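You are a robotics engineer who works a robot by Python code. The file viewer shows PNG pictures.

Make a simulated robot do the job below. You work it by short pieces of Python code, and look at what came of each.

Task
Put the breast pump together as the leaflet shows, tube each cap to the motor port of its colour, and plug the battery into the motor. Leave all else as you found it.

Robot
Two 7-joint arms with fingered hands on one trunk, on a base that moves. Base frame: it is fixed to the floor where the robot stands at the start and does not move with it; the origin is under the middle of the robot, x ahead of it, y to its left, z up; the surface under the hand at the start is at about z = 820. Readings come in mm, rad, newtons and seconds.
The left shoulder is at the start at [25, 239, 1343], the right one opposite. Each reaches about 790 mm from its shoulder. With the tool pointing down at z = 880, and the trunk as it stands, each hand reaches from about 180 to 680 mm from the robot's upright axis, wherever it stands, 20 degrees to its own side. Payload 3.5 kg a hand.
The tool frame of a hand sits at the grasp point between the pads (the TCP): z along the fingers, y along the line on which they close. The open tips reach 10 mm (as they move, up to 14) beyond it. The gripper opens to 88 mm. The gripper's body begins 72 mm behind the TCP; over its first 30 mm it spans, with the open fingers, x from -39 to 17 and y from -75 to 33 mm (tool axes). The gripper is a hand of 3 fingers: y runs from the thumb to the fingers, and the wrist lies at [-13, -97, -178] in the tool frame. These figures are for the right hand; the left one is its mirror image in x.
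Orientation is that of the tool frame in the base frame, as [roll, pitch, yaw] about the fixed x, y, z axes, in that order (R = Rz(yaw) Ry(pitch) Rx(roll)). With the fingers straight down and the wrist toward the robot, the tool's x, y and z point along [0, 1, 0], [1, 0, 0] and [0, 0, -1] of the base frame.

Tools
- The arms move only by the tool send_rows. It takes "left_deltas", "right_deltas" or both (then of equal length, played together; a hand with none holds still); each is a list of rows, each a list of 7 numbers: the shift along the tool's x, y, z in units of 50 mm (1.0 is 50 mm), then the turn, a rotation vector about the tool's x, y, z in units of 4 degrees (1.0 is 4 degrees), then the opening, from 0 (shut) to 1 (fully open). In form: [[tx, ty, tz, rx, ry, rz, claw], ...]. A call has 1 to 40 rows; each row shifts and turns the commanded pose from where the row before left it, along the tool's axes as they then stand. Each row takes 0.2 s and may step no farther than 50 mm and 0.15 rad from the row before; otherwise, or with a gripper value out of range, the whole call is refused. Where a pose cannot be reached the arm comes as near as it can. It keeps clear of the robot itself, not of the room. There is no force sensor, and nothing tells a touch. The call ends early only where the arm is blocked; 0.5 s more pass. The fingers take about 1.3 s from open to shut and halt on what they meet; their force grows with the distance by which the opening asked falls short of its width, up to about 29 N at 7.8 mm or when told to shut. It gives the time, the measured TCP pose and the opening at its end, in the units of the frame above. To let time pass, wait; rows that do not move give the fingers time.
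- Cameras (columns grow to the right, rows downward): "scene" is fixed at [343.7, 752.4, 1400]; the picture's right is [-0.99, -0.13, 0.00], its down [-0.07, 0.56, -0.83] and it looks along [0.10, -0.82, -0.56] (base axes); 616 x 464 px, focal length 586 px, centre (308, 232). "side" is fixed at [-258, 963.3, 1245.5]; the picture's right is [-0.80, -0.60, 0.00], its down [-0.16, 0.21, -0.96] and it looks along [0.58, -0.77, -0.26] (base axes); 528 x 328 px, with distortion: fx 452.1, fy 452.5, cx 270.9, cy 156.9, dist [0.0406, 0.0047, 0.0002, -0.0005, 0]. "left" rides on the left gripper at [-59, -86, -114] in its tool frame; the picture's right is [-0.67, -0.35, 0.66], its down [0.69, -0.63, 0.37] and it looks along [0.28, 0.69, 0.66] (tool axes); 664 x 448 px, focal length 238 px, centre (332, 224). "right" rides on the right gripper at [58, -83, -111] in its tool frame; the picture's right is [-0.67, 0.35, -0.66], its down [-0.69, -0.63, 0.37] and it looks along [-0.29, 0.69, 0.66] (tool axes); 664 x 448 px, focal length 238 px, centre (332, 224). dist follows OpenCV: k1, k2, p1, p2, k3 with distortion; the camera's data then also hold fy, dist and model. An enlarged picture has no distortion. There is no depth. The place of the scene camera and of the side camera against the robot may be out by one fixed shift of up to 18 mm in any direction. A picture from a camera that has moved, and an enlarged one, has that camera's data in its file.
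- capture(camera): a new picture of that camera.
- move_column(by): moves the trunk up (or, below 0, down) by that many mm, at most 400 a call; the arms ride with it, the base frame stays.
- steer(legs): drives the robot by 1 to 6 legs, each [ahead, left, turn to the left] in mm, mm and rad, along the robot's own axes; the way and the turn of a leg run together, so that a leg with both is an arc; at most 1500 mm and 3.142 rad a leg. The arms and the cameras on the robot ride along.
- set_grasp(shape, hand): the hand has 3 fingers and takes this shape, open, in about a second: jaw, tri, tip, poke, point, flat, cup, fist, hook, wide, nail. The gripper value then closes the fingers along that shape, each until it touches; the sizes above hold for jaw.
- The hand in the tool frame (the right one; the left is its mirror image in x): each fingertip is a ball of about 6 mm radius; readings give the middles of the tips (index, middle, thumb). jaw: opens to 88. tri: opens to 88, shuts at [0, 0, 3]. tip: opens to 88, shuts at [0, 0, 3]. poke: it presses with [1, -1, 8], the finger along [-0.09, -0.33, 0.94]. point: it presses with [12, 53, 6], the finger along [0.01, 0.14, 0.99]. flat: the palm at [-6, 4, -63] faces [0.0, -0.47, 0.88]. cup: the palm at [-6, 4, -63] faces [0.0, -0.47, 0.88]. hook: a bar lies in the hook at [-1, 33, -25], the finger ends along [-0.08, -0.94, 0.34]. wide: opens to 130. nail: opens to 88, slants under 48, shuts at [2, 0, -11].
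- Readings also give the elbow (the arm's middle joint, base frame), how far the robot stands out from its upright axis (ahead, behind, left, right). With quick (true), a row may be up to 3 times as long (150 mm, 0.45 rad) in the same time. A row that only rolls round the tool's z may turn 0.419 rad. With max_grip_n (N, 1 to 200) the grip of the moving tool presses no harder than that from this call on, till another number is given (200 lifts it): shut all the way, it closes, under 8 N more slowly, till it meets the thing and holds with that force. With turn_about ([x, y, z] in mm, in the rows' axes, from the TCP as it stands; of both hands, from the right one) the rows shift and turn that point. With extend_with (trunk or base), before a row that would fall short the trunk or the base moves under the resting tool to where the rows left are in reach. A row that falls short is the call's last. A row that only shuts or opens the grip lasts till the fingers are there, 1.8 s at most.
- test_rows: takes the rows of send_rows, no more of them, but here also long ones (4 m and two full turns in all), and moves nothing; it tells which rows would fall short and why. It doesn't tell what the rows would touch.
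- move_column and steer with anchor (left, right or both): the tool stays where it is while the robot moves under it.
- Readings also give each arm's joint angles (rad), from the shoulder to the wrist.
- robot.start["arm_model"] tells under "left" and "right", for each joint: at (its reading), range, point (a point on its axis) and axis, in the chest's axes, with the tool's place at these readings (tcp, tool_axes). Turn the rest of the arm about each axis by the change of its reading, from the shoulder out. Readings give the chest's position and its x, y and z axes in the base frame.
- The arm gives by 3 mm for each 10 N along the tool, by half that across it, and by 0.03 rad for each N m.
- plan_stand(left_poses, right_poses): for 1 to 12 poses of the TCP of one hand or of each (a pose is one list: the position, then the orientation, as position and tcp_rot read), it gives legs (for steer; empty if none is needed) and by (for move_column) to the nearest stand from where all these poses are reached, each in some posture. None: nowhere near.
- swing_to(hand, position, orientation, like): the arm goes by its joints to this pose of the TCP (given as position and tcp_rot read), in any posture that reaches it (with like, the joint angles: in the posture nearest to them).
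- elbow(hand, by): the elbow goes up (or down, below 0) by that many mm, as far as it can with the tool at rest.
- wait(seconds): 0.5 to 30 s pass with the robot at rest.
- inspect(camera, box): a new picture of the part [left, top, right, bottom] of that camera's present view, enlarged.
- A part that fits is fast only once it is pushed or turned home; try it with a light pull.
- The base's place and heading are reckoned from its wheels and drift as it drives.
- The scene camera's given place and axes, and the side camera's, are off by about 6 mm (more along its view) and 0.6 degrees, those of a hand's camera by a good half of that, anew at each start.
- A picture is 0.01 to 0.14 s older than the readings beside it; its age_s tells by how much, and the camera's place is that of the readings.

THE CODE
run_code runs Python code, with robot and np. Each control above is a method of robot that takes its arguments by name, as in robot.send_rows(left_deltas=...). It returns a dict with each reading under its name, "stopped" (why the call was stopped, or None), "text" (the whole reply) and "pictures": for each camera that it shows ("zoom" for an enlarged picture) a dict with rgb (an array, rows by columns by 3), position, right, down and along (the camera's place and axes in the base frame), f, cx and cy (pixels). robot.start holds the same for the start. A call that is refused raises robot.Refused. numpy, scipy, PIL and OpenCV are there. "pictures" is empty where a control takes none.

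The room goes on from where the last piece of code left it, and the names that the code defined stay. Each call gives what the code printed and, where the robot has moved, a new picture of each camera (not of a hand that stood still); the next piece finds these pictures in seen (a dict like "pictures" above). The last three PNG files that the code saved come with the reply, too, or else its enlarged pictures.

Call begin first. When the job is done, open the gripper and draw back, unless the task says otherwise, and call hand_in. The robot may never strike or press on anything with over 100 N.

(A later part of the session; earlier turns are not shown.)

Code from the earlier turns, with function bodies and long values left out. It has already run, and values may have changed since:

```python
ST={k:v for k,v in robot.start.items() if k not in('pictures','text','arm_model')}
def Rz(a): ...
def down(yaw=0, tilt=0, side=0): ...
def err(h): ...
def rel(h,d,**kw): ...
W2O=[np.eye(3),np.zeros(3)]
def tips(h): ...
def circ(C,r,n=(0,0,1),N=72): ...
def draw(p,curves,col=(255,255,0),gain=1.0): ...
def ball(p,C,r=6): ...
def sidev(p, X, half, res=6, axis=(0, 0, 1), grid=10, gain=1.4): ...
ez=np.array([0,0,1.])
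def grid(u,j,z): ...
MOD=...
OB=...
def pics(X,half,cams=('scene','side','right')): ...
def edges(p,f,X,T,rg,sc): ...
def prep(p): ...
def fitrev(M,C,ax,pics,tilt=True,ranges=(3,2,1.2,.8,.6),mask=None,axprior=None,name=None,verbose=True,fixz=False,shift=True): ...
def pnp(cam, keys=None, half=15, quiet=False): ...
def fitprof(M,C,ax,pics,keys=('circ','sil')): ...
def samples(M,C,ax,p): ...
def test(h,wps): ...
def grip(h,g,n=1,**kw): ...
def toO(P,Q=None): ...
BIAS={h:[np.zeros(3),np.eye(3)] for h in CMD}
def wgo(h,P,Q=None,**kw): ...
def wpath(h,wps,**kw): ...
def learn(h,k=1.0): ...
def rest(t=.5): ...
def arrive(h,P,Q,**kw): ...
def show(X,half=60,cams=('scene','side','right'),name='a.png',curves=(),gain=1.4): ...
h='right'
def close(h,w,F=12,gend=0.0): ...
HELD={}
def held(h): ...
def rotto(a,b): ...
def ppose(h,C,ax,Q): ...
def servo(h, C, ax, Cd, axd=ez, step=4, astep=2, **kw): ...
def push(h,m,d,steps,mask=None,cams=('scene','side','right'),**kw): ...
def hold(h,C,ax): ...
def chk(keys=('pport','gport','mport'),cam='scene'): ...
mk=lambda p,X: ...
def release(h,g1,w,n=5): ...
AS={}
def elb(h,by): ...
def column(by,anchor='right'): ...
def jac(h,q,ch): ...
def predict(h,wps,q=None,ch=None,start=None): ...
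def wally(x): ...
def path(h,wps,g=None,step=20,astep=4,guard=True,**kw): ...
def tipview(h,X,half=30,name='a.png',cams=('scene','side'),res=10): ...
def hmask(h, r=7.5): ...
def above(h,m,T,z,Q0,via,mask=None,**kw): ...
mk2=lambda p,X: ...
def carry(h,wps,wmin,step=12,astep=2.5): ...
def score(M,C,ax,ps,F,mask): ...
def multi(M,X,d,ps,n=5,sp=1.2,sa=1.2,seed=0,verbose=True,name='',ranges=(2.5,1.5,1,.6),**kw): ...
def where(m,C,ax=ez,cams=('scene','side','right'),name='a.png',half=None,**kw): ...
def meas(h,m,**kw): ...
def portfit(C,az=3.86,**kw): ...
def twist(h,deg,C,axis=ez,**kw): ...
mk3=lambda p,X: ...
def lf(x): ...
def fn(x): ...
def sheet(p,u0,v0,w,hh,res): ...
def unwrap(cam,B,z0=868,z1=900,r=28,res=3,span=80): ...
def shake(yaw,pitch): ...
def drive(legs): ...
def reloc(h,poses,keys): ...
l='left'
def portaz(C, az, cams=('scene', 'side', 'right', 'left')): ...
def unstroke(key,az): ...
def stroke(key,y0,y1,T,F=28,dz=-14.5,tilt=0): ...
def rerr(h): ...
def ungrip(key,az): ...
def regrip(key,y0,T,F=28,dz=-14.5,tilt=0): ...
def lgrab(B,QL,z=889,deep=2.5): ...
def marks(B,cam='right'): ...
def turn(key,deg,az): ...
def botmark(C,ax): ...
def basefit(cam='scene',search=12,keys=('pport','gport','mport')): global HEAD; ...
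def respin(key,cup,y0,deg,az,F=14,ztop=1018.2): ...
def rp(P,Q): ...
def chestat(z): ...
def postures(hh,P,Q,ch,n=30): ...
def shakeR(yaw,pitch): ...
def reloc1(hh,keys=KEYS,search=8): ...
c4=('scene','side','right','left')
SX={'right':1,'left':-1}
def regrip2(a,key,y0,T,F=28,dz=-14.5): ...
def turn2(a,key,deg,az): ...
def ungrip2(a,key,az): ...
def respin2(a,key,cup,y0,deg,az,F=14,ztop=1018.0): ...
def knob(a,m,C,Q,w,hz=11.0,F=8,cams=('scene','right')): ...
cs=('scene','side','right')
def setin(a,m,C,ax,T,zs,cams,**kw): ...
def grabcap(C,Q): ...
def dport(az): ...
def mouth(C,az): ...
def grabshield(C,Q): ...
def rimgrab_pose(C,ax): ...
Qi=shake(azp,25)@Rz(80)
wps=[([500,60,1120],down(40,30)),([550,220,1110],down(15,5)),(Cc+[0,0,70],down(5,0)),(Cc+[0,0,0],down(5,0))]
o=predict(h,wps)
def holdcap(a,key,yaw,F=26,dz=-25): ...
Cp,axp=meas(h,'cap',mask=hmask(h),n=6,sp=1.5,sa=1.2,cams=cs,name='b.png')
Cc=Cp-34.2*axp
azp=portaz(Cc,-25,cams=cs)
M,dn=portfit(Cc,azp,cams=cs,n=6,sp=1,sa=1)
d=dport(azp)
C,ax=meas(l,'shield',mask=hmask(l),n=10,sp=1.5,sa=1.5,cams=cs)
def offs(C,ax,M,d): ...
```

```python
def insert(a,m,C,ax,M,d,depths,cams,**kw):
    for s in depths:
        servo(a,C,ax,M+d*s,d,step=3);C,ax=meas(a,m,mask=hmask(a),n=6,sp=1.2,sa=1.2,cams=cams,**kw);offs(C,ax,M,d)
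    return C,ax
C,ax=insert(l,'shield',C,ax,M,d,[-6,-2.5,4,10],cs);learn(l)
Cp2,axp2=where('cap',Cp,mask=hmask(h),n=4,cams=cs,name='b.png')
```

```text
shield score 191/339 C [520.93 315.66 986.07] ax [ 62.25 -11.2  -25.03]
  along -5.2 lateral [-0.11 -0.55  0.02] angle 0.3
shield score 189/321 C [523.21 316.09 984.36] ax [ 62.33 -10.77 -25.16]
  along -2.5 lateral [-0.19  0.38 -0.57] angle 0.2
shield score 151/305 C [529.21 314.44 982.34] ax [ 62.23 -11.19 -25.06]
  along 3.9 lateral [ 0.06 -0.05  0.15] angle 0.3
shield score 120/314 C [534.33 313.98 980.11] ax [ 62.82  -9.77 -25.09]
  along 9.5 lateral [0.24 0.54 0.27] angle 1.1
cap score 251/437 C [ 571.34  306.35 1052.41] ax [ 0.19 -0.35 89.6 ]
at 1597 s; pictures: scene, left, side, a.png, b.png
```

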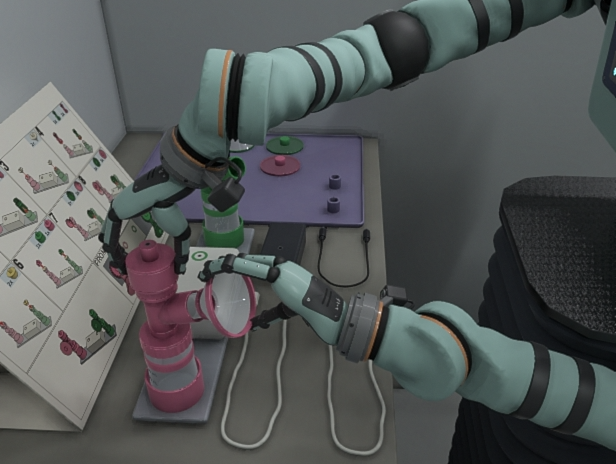

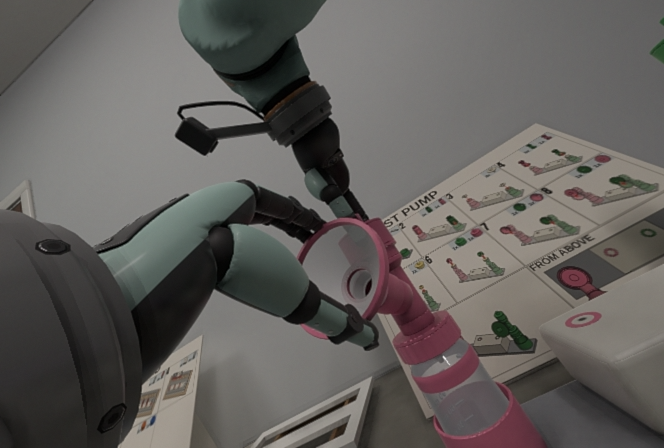

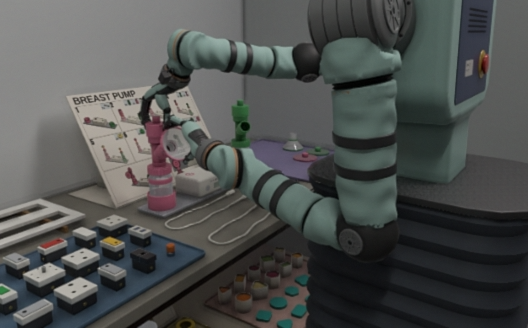

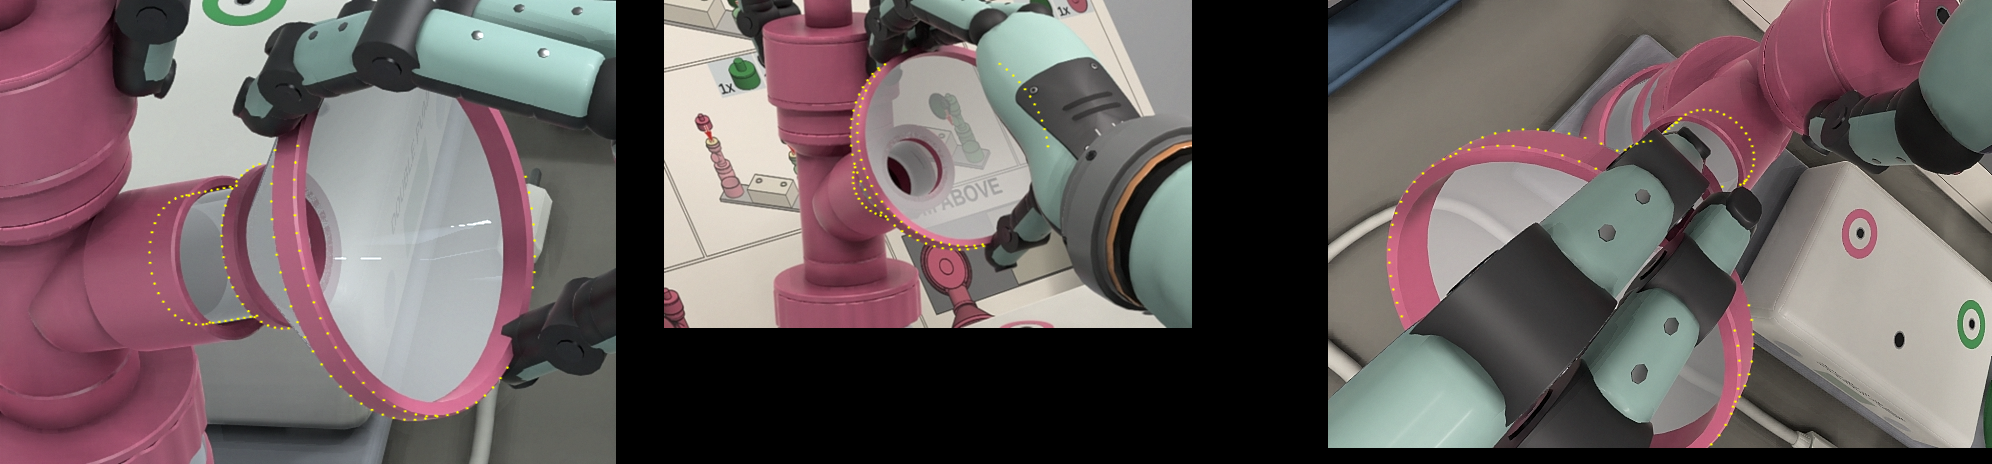

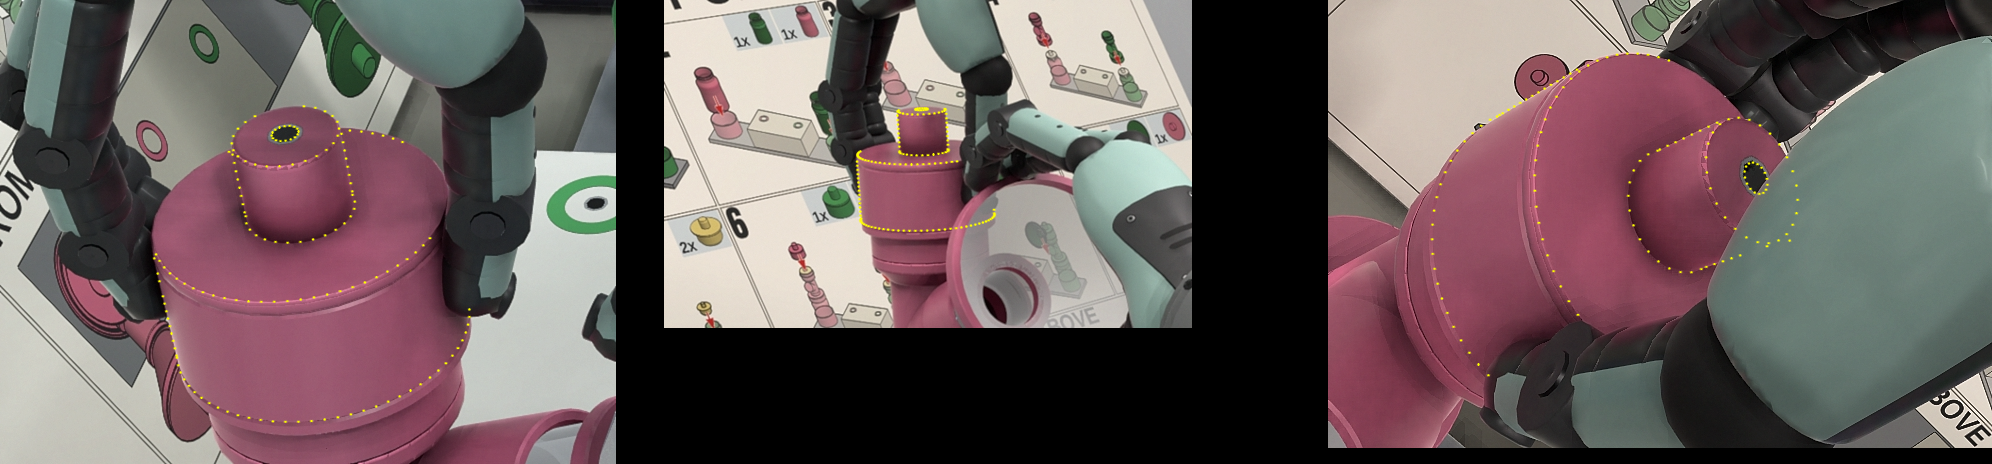

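```python
MOD['shieldb']=dict(prof=MOD['shield']['prof'],circ=[(-58.3,38.2),(-53.1,38.3),(-22.1,16.8),(-26,16.8)],sil=[])
def pushpair(a,m,steps,d,Cc,az,cams,off=0):
    for s in steps:
        rel(a,W2O[0].T@d*s,step=1.5,quiet=True);rest()
        Cc,axc=where('connb',Cc,cams=cams,n=5,sp=1.2,verbose=False,name='b.png')
        C,ax=meas(a,m,mask=hmask(a),cams=cams,n=6,sp=1.2,sa=1.0,verbose=False)
        Mm=Cc+rotto(ez,axc)@(mouth(Cc,az)-Cc)
        print('step',s,'depth %.1f'%((C-Mm)@d+off),'stack',Cc,'tilt',np.degrees(axc[:2]),'lag %.1f'%(-(err(a)[0]-BIAS[a][0])@d),'w',ST[a+'_width'],multi.s)
    return C,ax,Cc
C,ax,Cc=pushpair(l,'shieldb',[4,4,3,2],d,Cc,azp,cs)
show(M,45,c4,'c.png')
```

```text
step 4 depth 14.0 stack [ 571.3   306.15 1018.05] tilt [-0.28  0.5 ] lag 0.7 w 77.1 (np.float64(144.95793445995037), 253)
step 4 depth 18.0 stack [ 571.81  305.54 1018.16] tilt [0.19 0.04] lag 0.1 w 77.1 (np.float64(142.16335292896576), 253)
step 3 depth 20.8 stack [ 571.67  305.67 1018.18] tilt [0.03 0.14] lag -0.7 w 77.1 (np.float64(133.37726942632253), 244)
step 2 depth 20.9 stack [ 572.53  304.86 1018.03] tilt [ 0.4  -0.23] lag 1.3 w 77.0 (np.float64(134.62391872308348), 245)
at 1603 s; pictures: scene, left, side, b.png, a.png, c.png
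```

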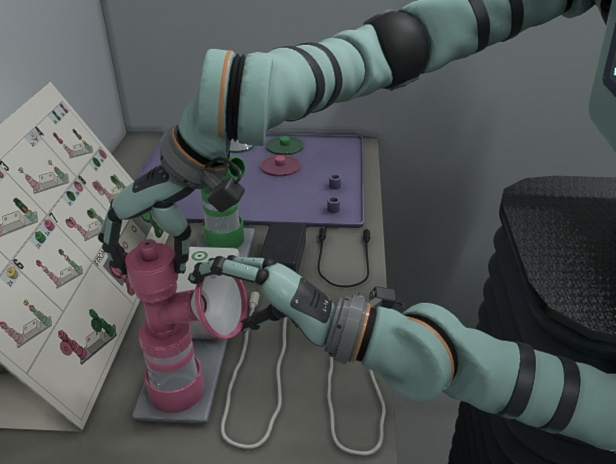

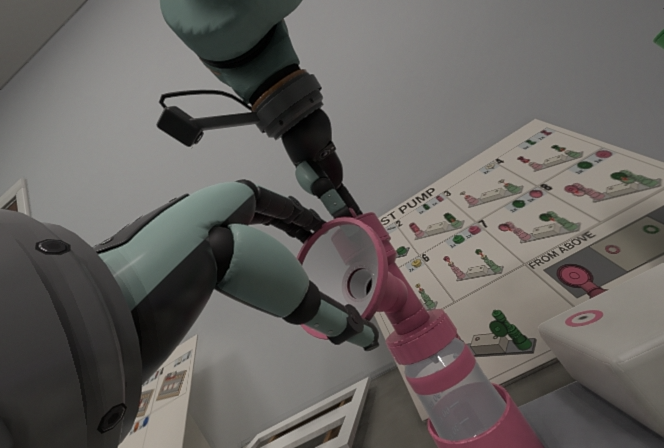

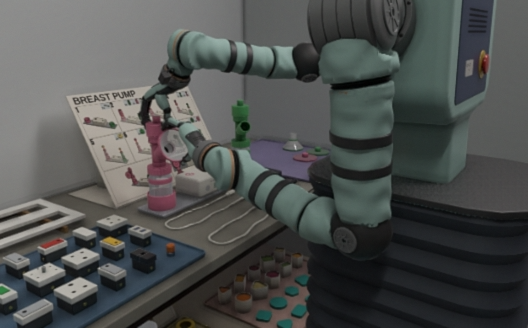

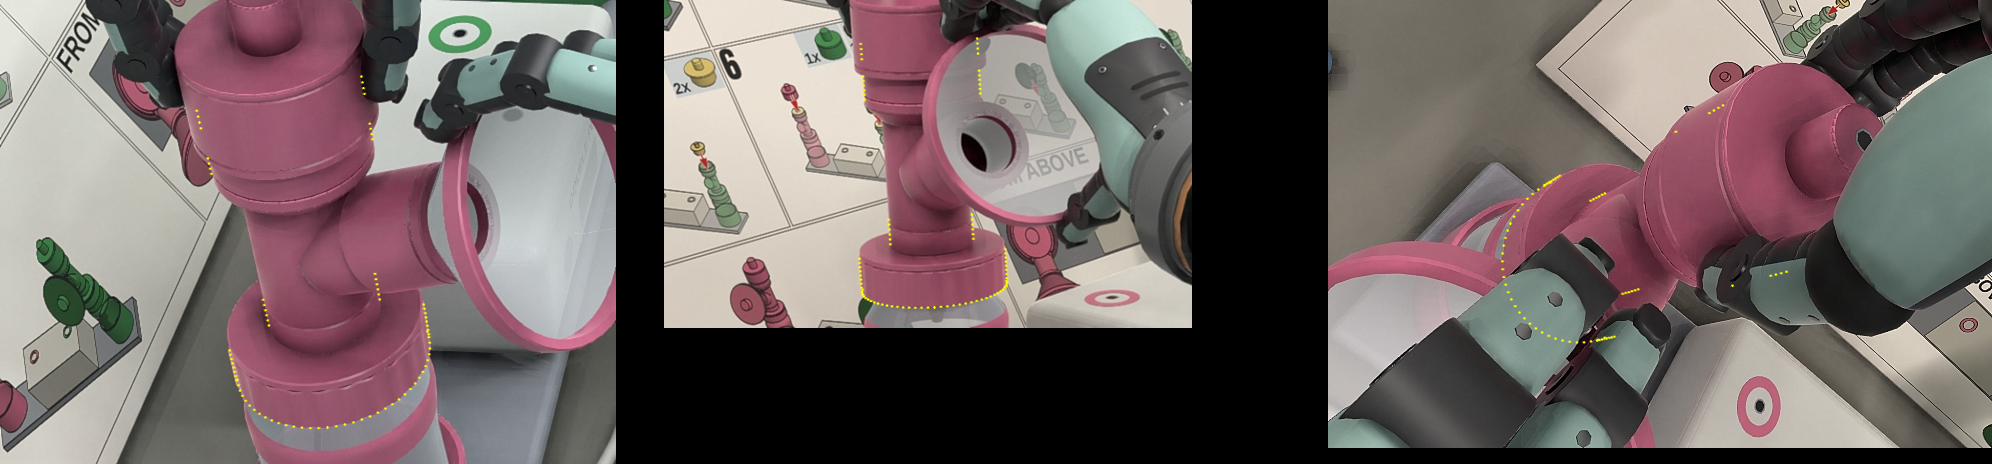

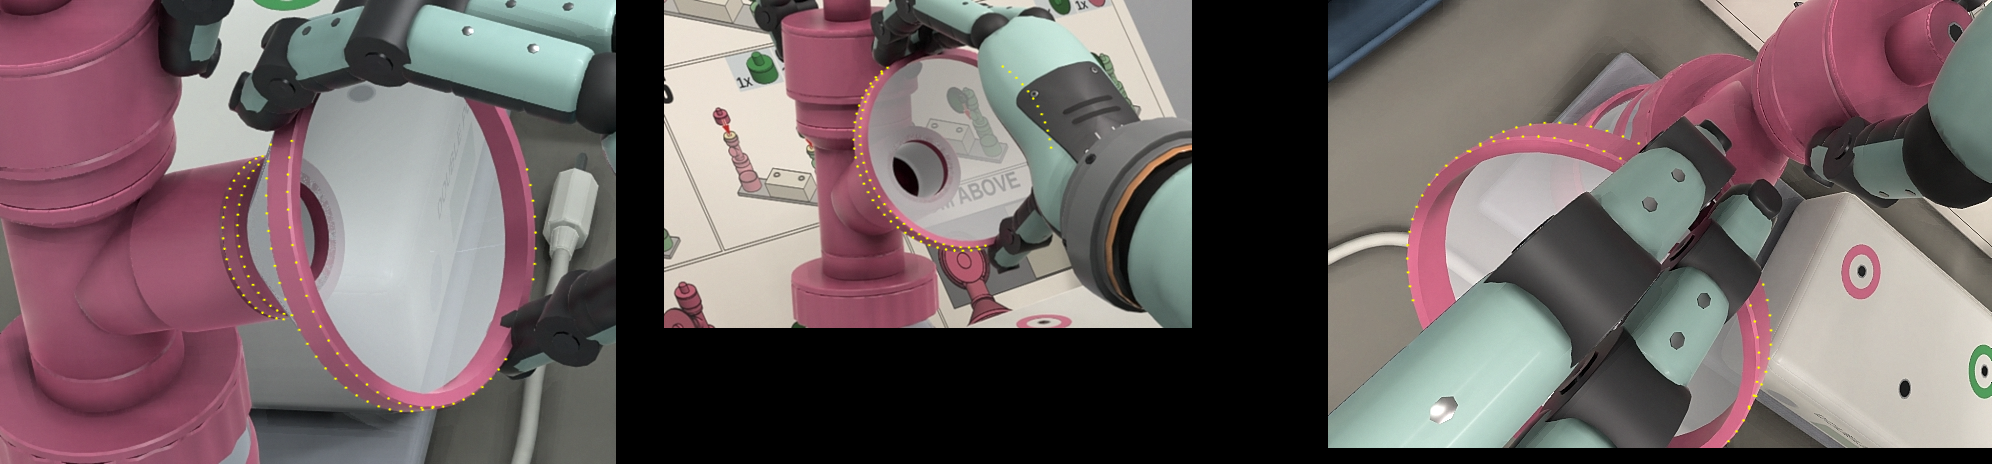

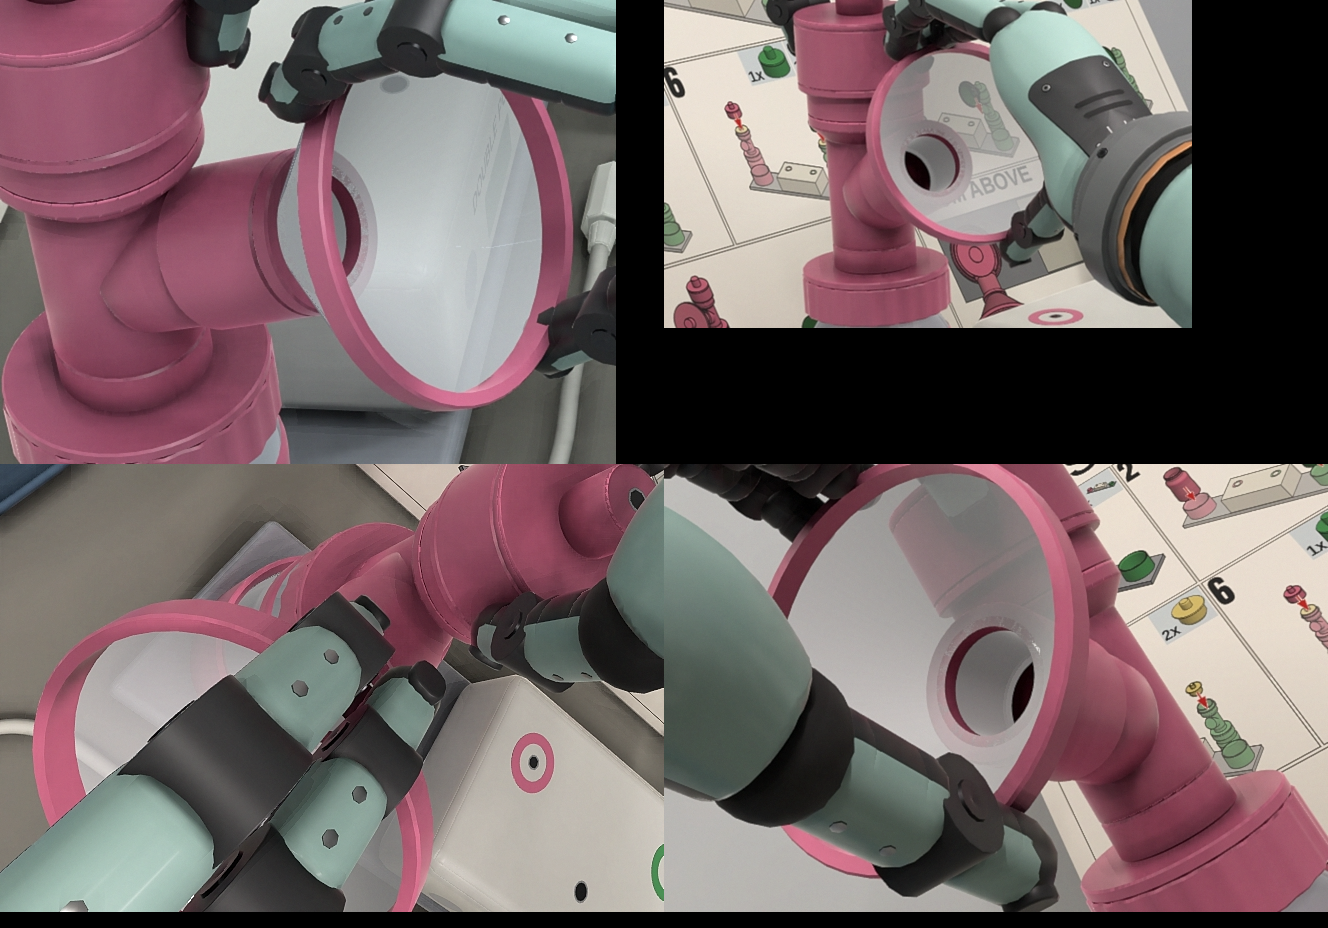

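```python
C,ax,Cc=pushpair(l,'shieldb',[2,2,2],d,Cc,azp,cs)
C,ax,Cc=pushpair(l,'shieldb',[-7,-2,-2],d,Cc,azp,cs)
show(M,30,('scene',),'c.png');basefit()
```

```text
step 2 depth 20.9 stack [ 572.38  305.46 1017.84] tilt [-0.21  0.36] lag 3.4 w 76.9 (np.float64(132.4971038336018), 244)
step 2 depth 21.2 stack [ 572.88  304.61 1018.12] tilt [-0.18  0.05] lag 3.4 w 77.8 (np.float64(129.31343321469546), 244)
step 2 depth 21.7 stack [ 572.45  304.78 1017.91] tilt [-0.79  0.47] lag 3.4 w 78.1 (np.float64(117.97934061867696), 244)
step -7 depth 20.9 stack [ 571.61  305.86 1018.18] tilt [-0.51  0.41] lag 0.7 w 78.0 (np.float64(131.34020123207375), 247)
step -2 depth 20.9 stack [ 571.01  305.85 1018.16] tilt [0.03 0.17] lag 0.1 w 78.0 (np.float64(138.53870427143147), 249)
step -2 depth 20.9 stack [ 570.55  306.14 1017.91] tilt [0.06 0.25] lag -0.7 w 78.0 (np.float64(133.77352853695623), 248)
lost pport
lost mport
base turn 0.00 shift [-11.56   1.23] res 0.0 pcup [571.55 304.76 866.49] gcup [592.99 -14.31 866.81]
at 1610 s; pictures: scene, side, b.png, a.png, c.png
```

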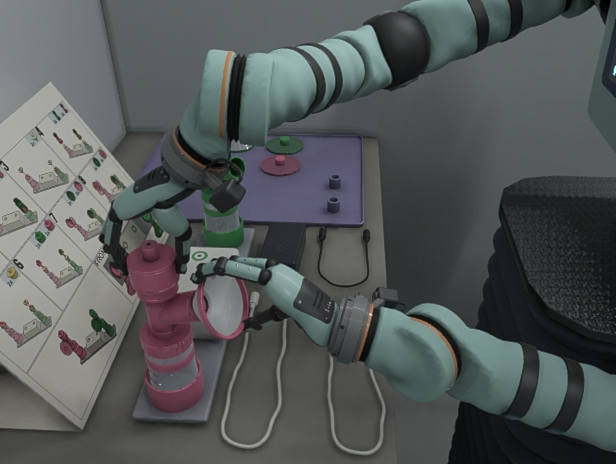

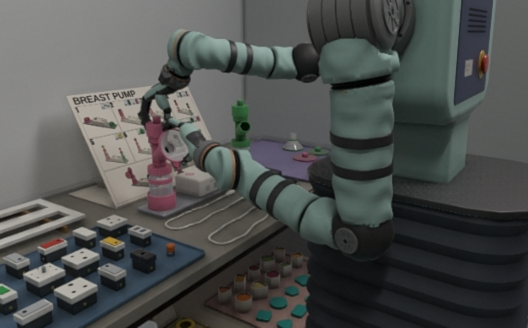

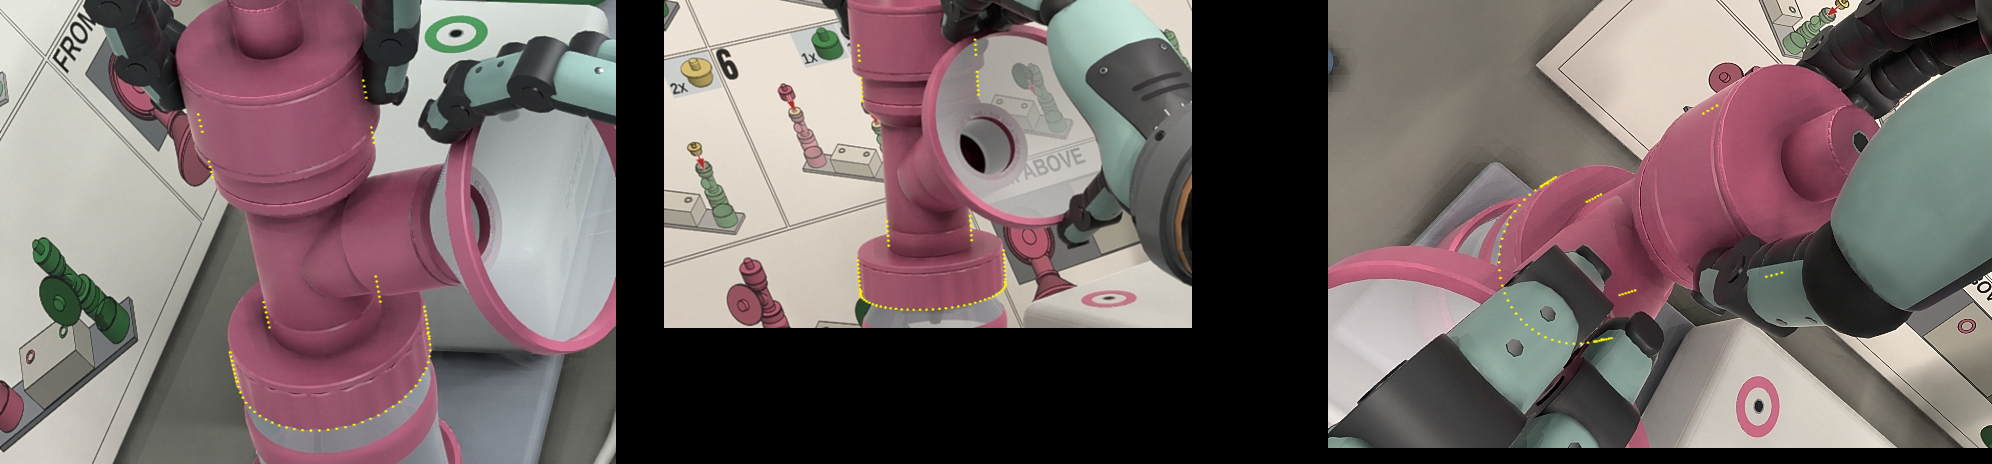

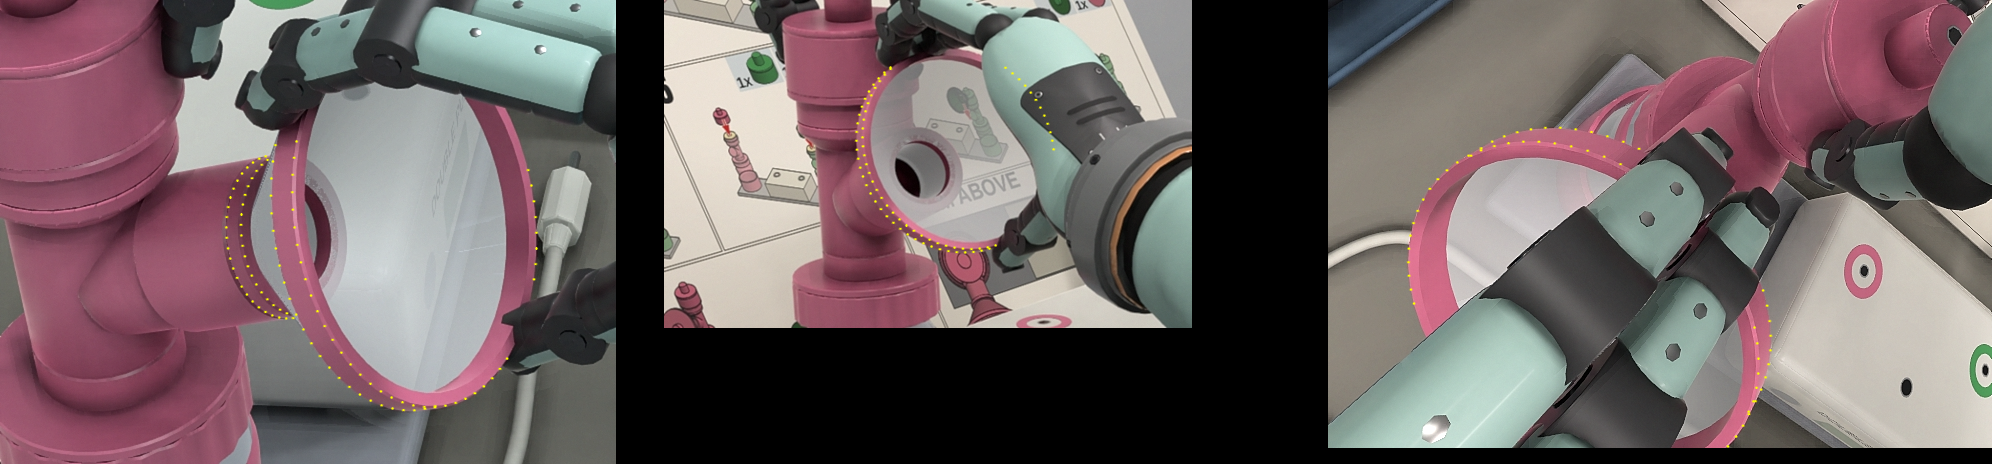

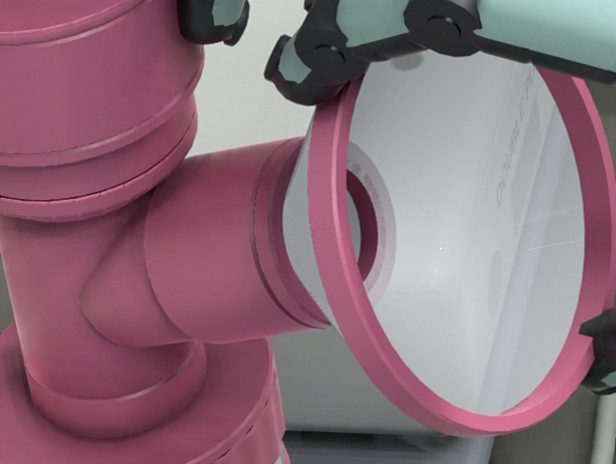

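```python
C,ax,Cc=pushpair(l,'shieldb',[-2,-1.5],d,Cc,azp,cs)
rel(l,W2O[0].T@d*4.5,step=1.5,quiet=True);rest()
release(l,1.0,76,5);rel(l,-d*30,step=5,quiet=True);rel(l,-d*50,step=12,quiet=True);rest()
Cc,axc=where('connb',Cc,cams=cs,n=5,sp=1.2,name='b.png')
C,ax=where('shieldb',C,ax,cams=c4,n=8,sp=1.5);offs(C,ax,mouth(Cc,azp),d)
show(M,30,('scene','right'),'c.png')
```

```text
step -2 depth 21.0 stack [ 570.17  305.96 1018.15] tilt [-0.02  0.43] lag -3.0 w 75.6 (np.float64(128.75429144017468), 244)
step -1.5 depth 14.4 stack [ 570.21  305.81 1018.23] tilt [0.05 0.23] lag 0.8 w 75.4 (np.float64(143.26503379586785), 252)
left open 86.8
connb score 109/239 C [ 570.63  305.65 1018.09] ax [ 0.14  0.06 89.85]
shieldb score 147/520 C [541.72 315.02 978.06] ax [ 64.71 -10.91 -22.52]
  along 17.7 lateral [1.45 2.91 1.74] angle 2.5
at 1620 s; pictures: scene, left, side, b.png, a.png, c.png
```

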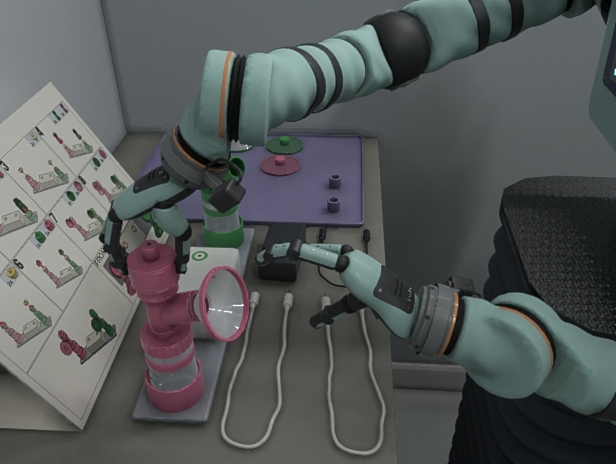

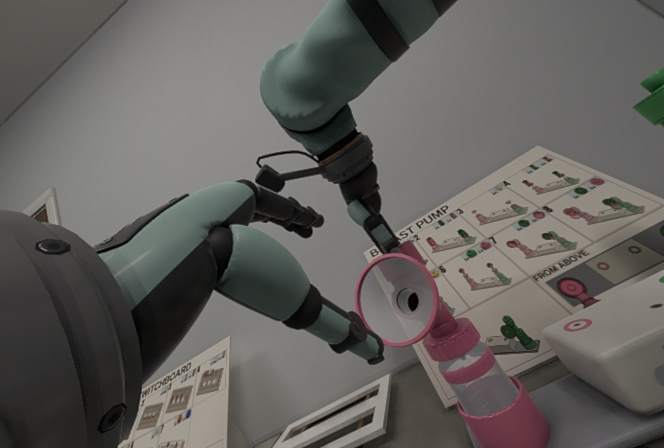

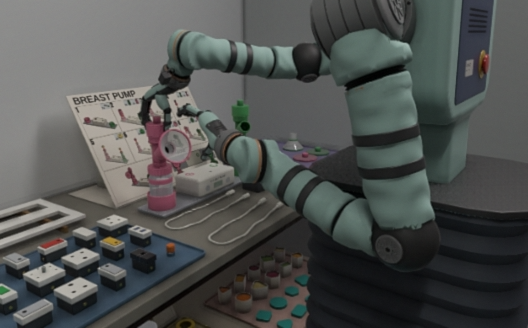

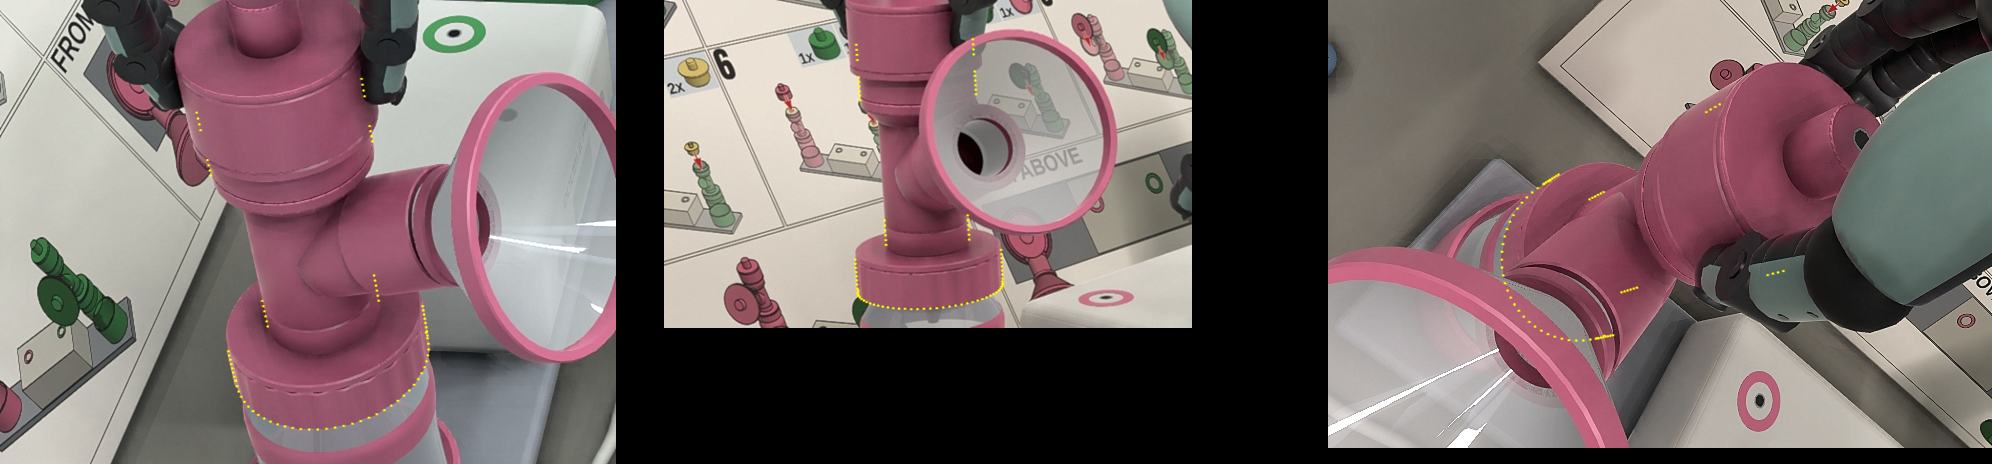

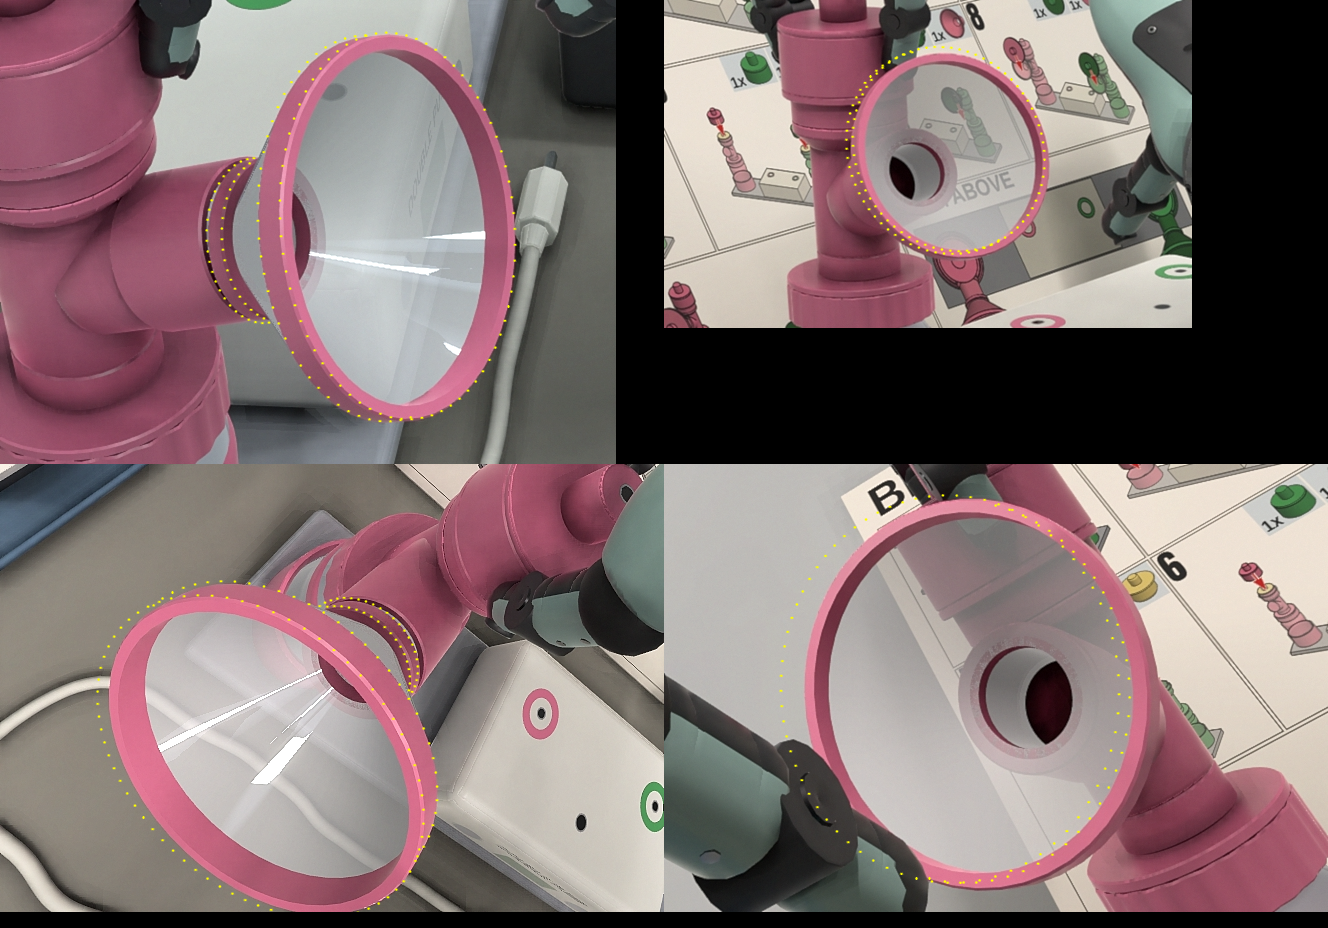

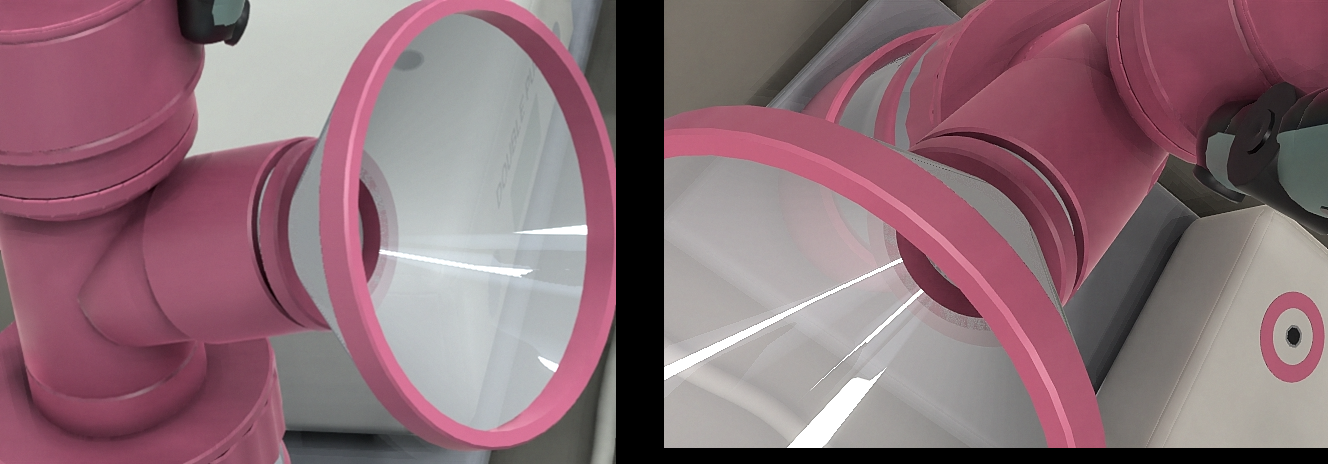

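```python
C,ax=where('shieldb',C-[0,2.5,1.5],ax,cams=cs,n=24,sp=2,sa=2.5,ranges=(4,2.5,1.5,1,.6));offs(C,ax,mouth(Cc,azp),d)
Q=rotto(Qi[:,2],d)@Qi;Rc=C-55.8*ax;P=Rc-Q@np.array([1.5,0.3,1.0])
arrive(l,P-d*25,Q,step=8);wgo(l,P-d*10,Q,step=4,quiet=True);arrive(l,P,Q,step=3)
show(Rc,60,cs,'c.png')
```

```text
shieldb score 264/415 C [542.64 311.56 975.34] ax [ 64.58 -11.62 -22.28]
  along 20.3 lateral [ 0.05 -0.06  0.12] angle 2.8
left arrived [ 468.78  325.42 1008.9 ] off [-0.09 -0.77  1.44] [-0.38 -0.09 -0.32] elb [-15.0, 390.1, 958.9]
left arrived [490.88 323.3  996.  ] off [-0.16  1.81 -0.9 ] [0.16 0.01 0.28] elb [7.5, 385.7, 956.6]
at 1627 s; pictures: scene, left, side, a.png, c.png
```

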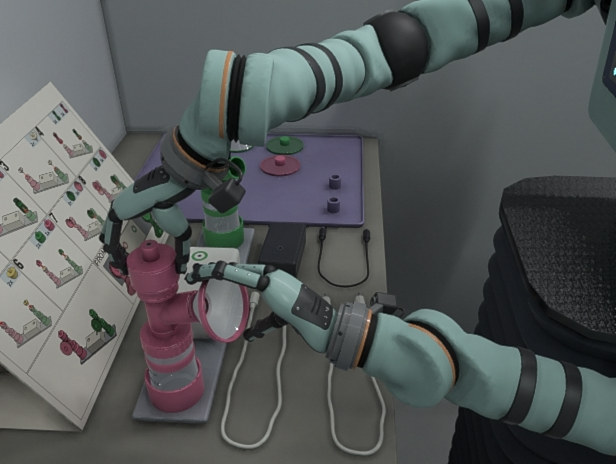

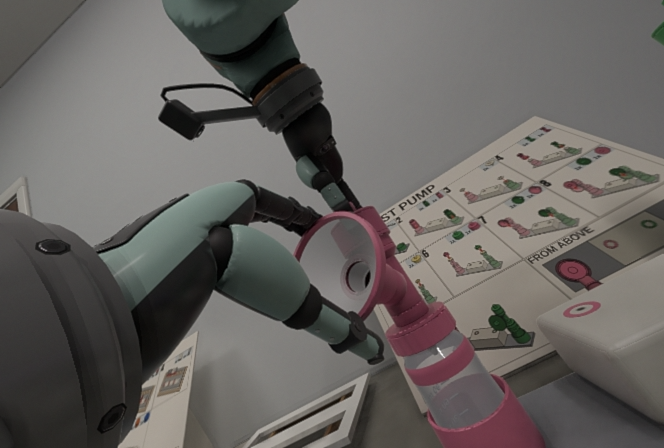

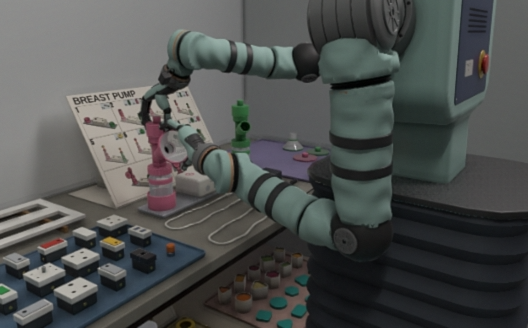

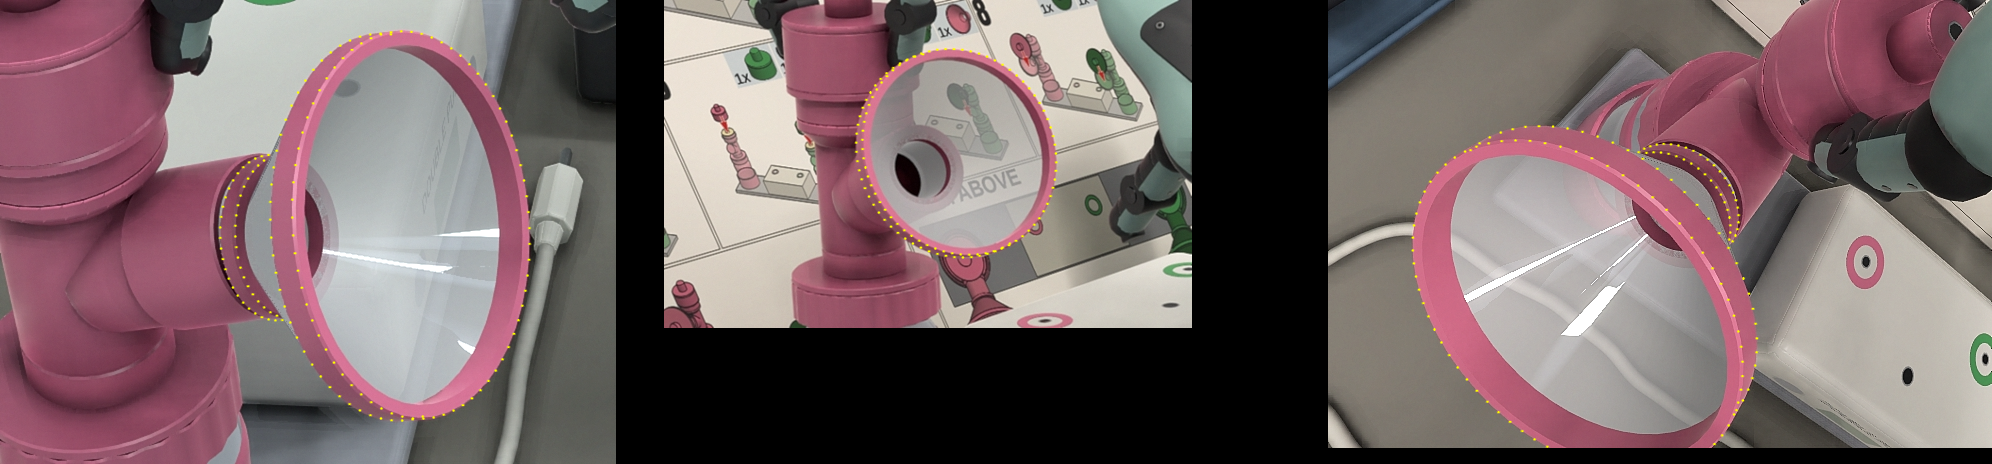

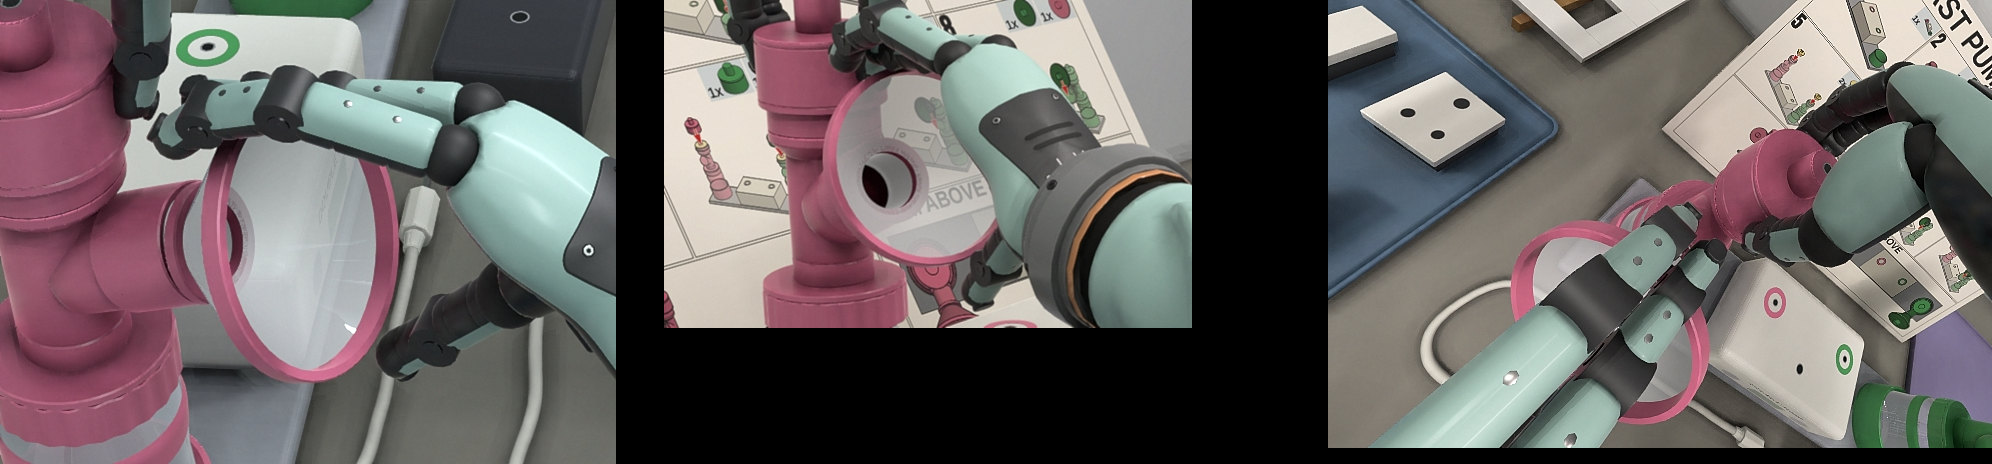

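```python
rel(l,-d*2.5,step=2,quiet=True);close(l,76.4,20);rest();hold(l,C,ax)
C,ax=meas(l,'shieldb',mask=hmask(l),n=16,sp=1.5,sa=2,cams=cs);M=mouth(Cc,azp);offs(C,ax,M,d)
servo(l,C,ax,M+d*19.5,d,step=1.5,astep=1);learn(l)
C,ax=meas(l,'shieldb',mask=hmask(l),n=12,sp=1.5,sa=2,cams=cs);offs(C,ax,M,d)
C,ax,Cc=pushpair(l,'shieldb',[2,2,2,1.5],d,Cc,azp,cs);offs(C,ax,mouth(Cc,azp),d)
show(M,30,('scene',),'c.png')
```

```text
left closed 74.9 [[-4.6, 42.4, 3.9], [9.7, 43.6, 2.6], [0.1, -40.5, 3.7]]
shieldb score 137/249 C [542.53 312.29 975.63] ax [ 64.77 -11.96 -21.87]
  along 19.9 lateral [0.25 0.61 0.26] angle 3.2
shieldb score 131/242 C [542.93 312.68 975.22] ax [ 63.02  -9.45 -25.02]
  along 20.4 lateral [0.25 1.09 0.04] angle 1.4
step 2 depth 20.8 stack [ 571.15  305.32 1018.12] tilt [ 0.35 -0.24] lag -0.7 w 74.6 (np.float64(133.25876072579211), 238)
step 2 depth 20.6 stack [ 571.42  305.33 1017.74] tilt [ 0.09 -0.03] lag 1.9 w 74.3 (np.float64(130.17844195323977), 238)
step 2 depth 21.2 stack [ 572.    304.78 1018.11] tilt [-0.32  0.02] lag 2.5 w 74.1 (np.float64(128.97979509163824), 238)
step 1.5 depth 21.1 stack [ 571.92  305.02 1017.97] tilt [-0.74  0.33] lag 3.6 w 74.1 (np.float64(124.40060169077603), 241)
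  along 21.8 lateral [ 0.08 -0.11  0.22] angle 0.8
at 1637 s; pictures: scene, left, side, b.png, a.png, c.png
```

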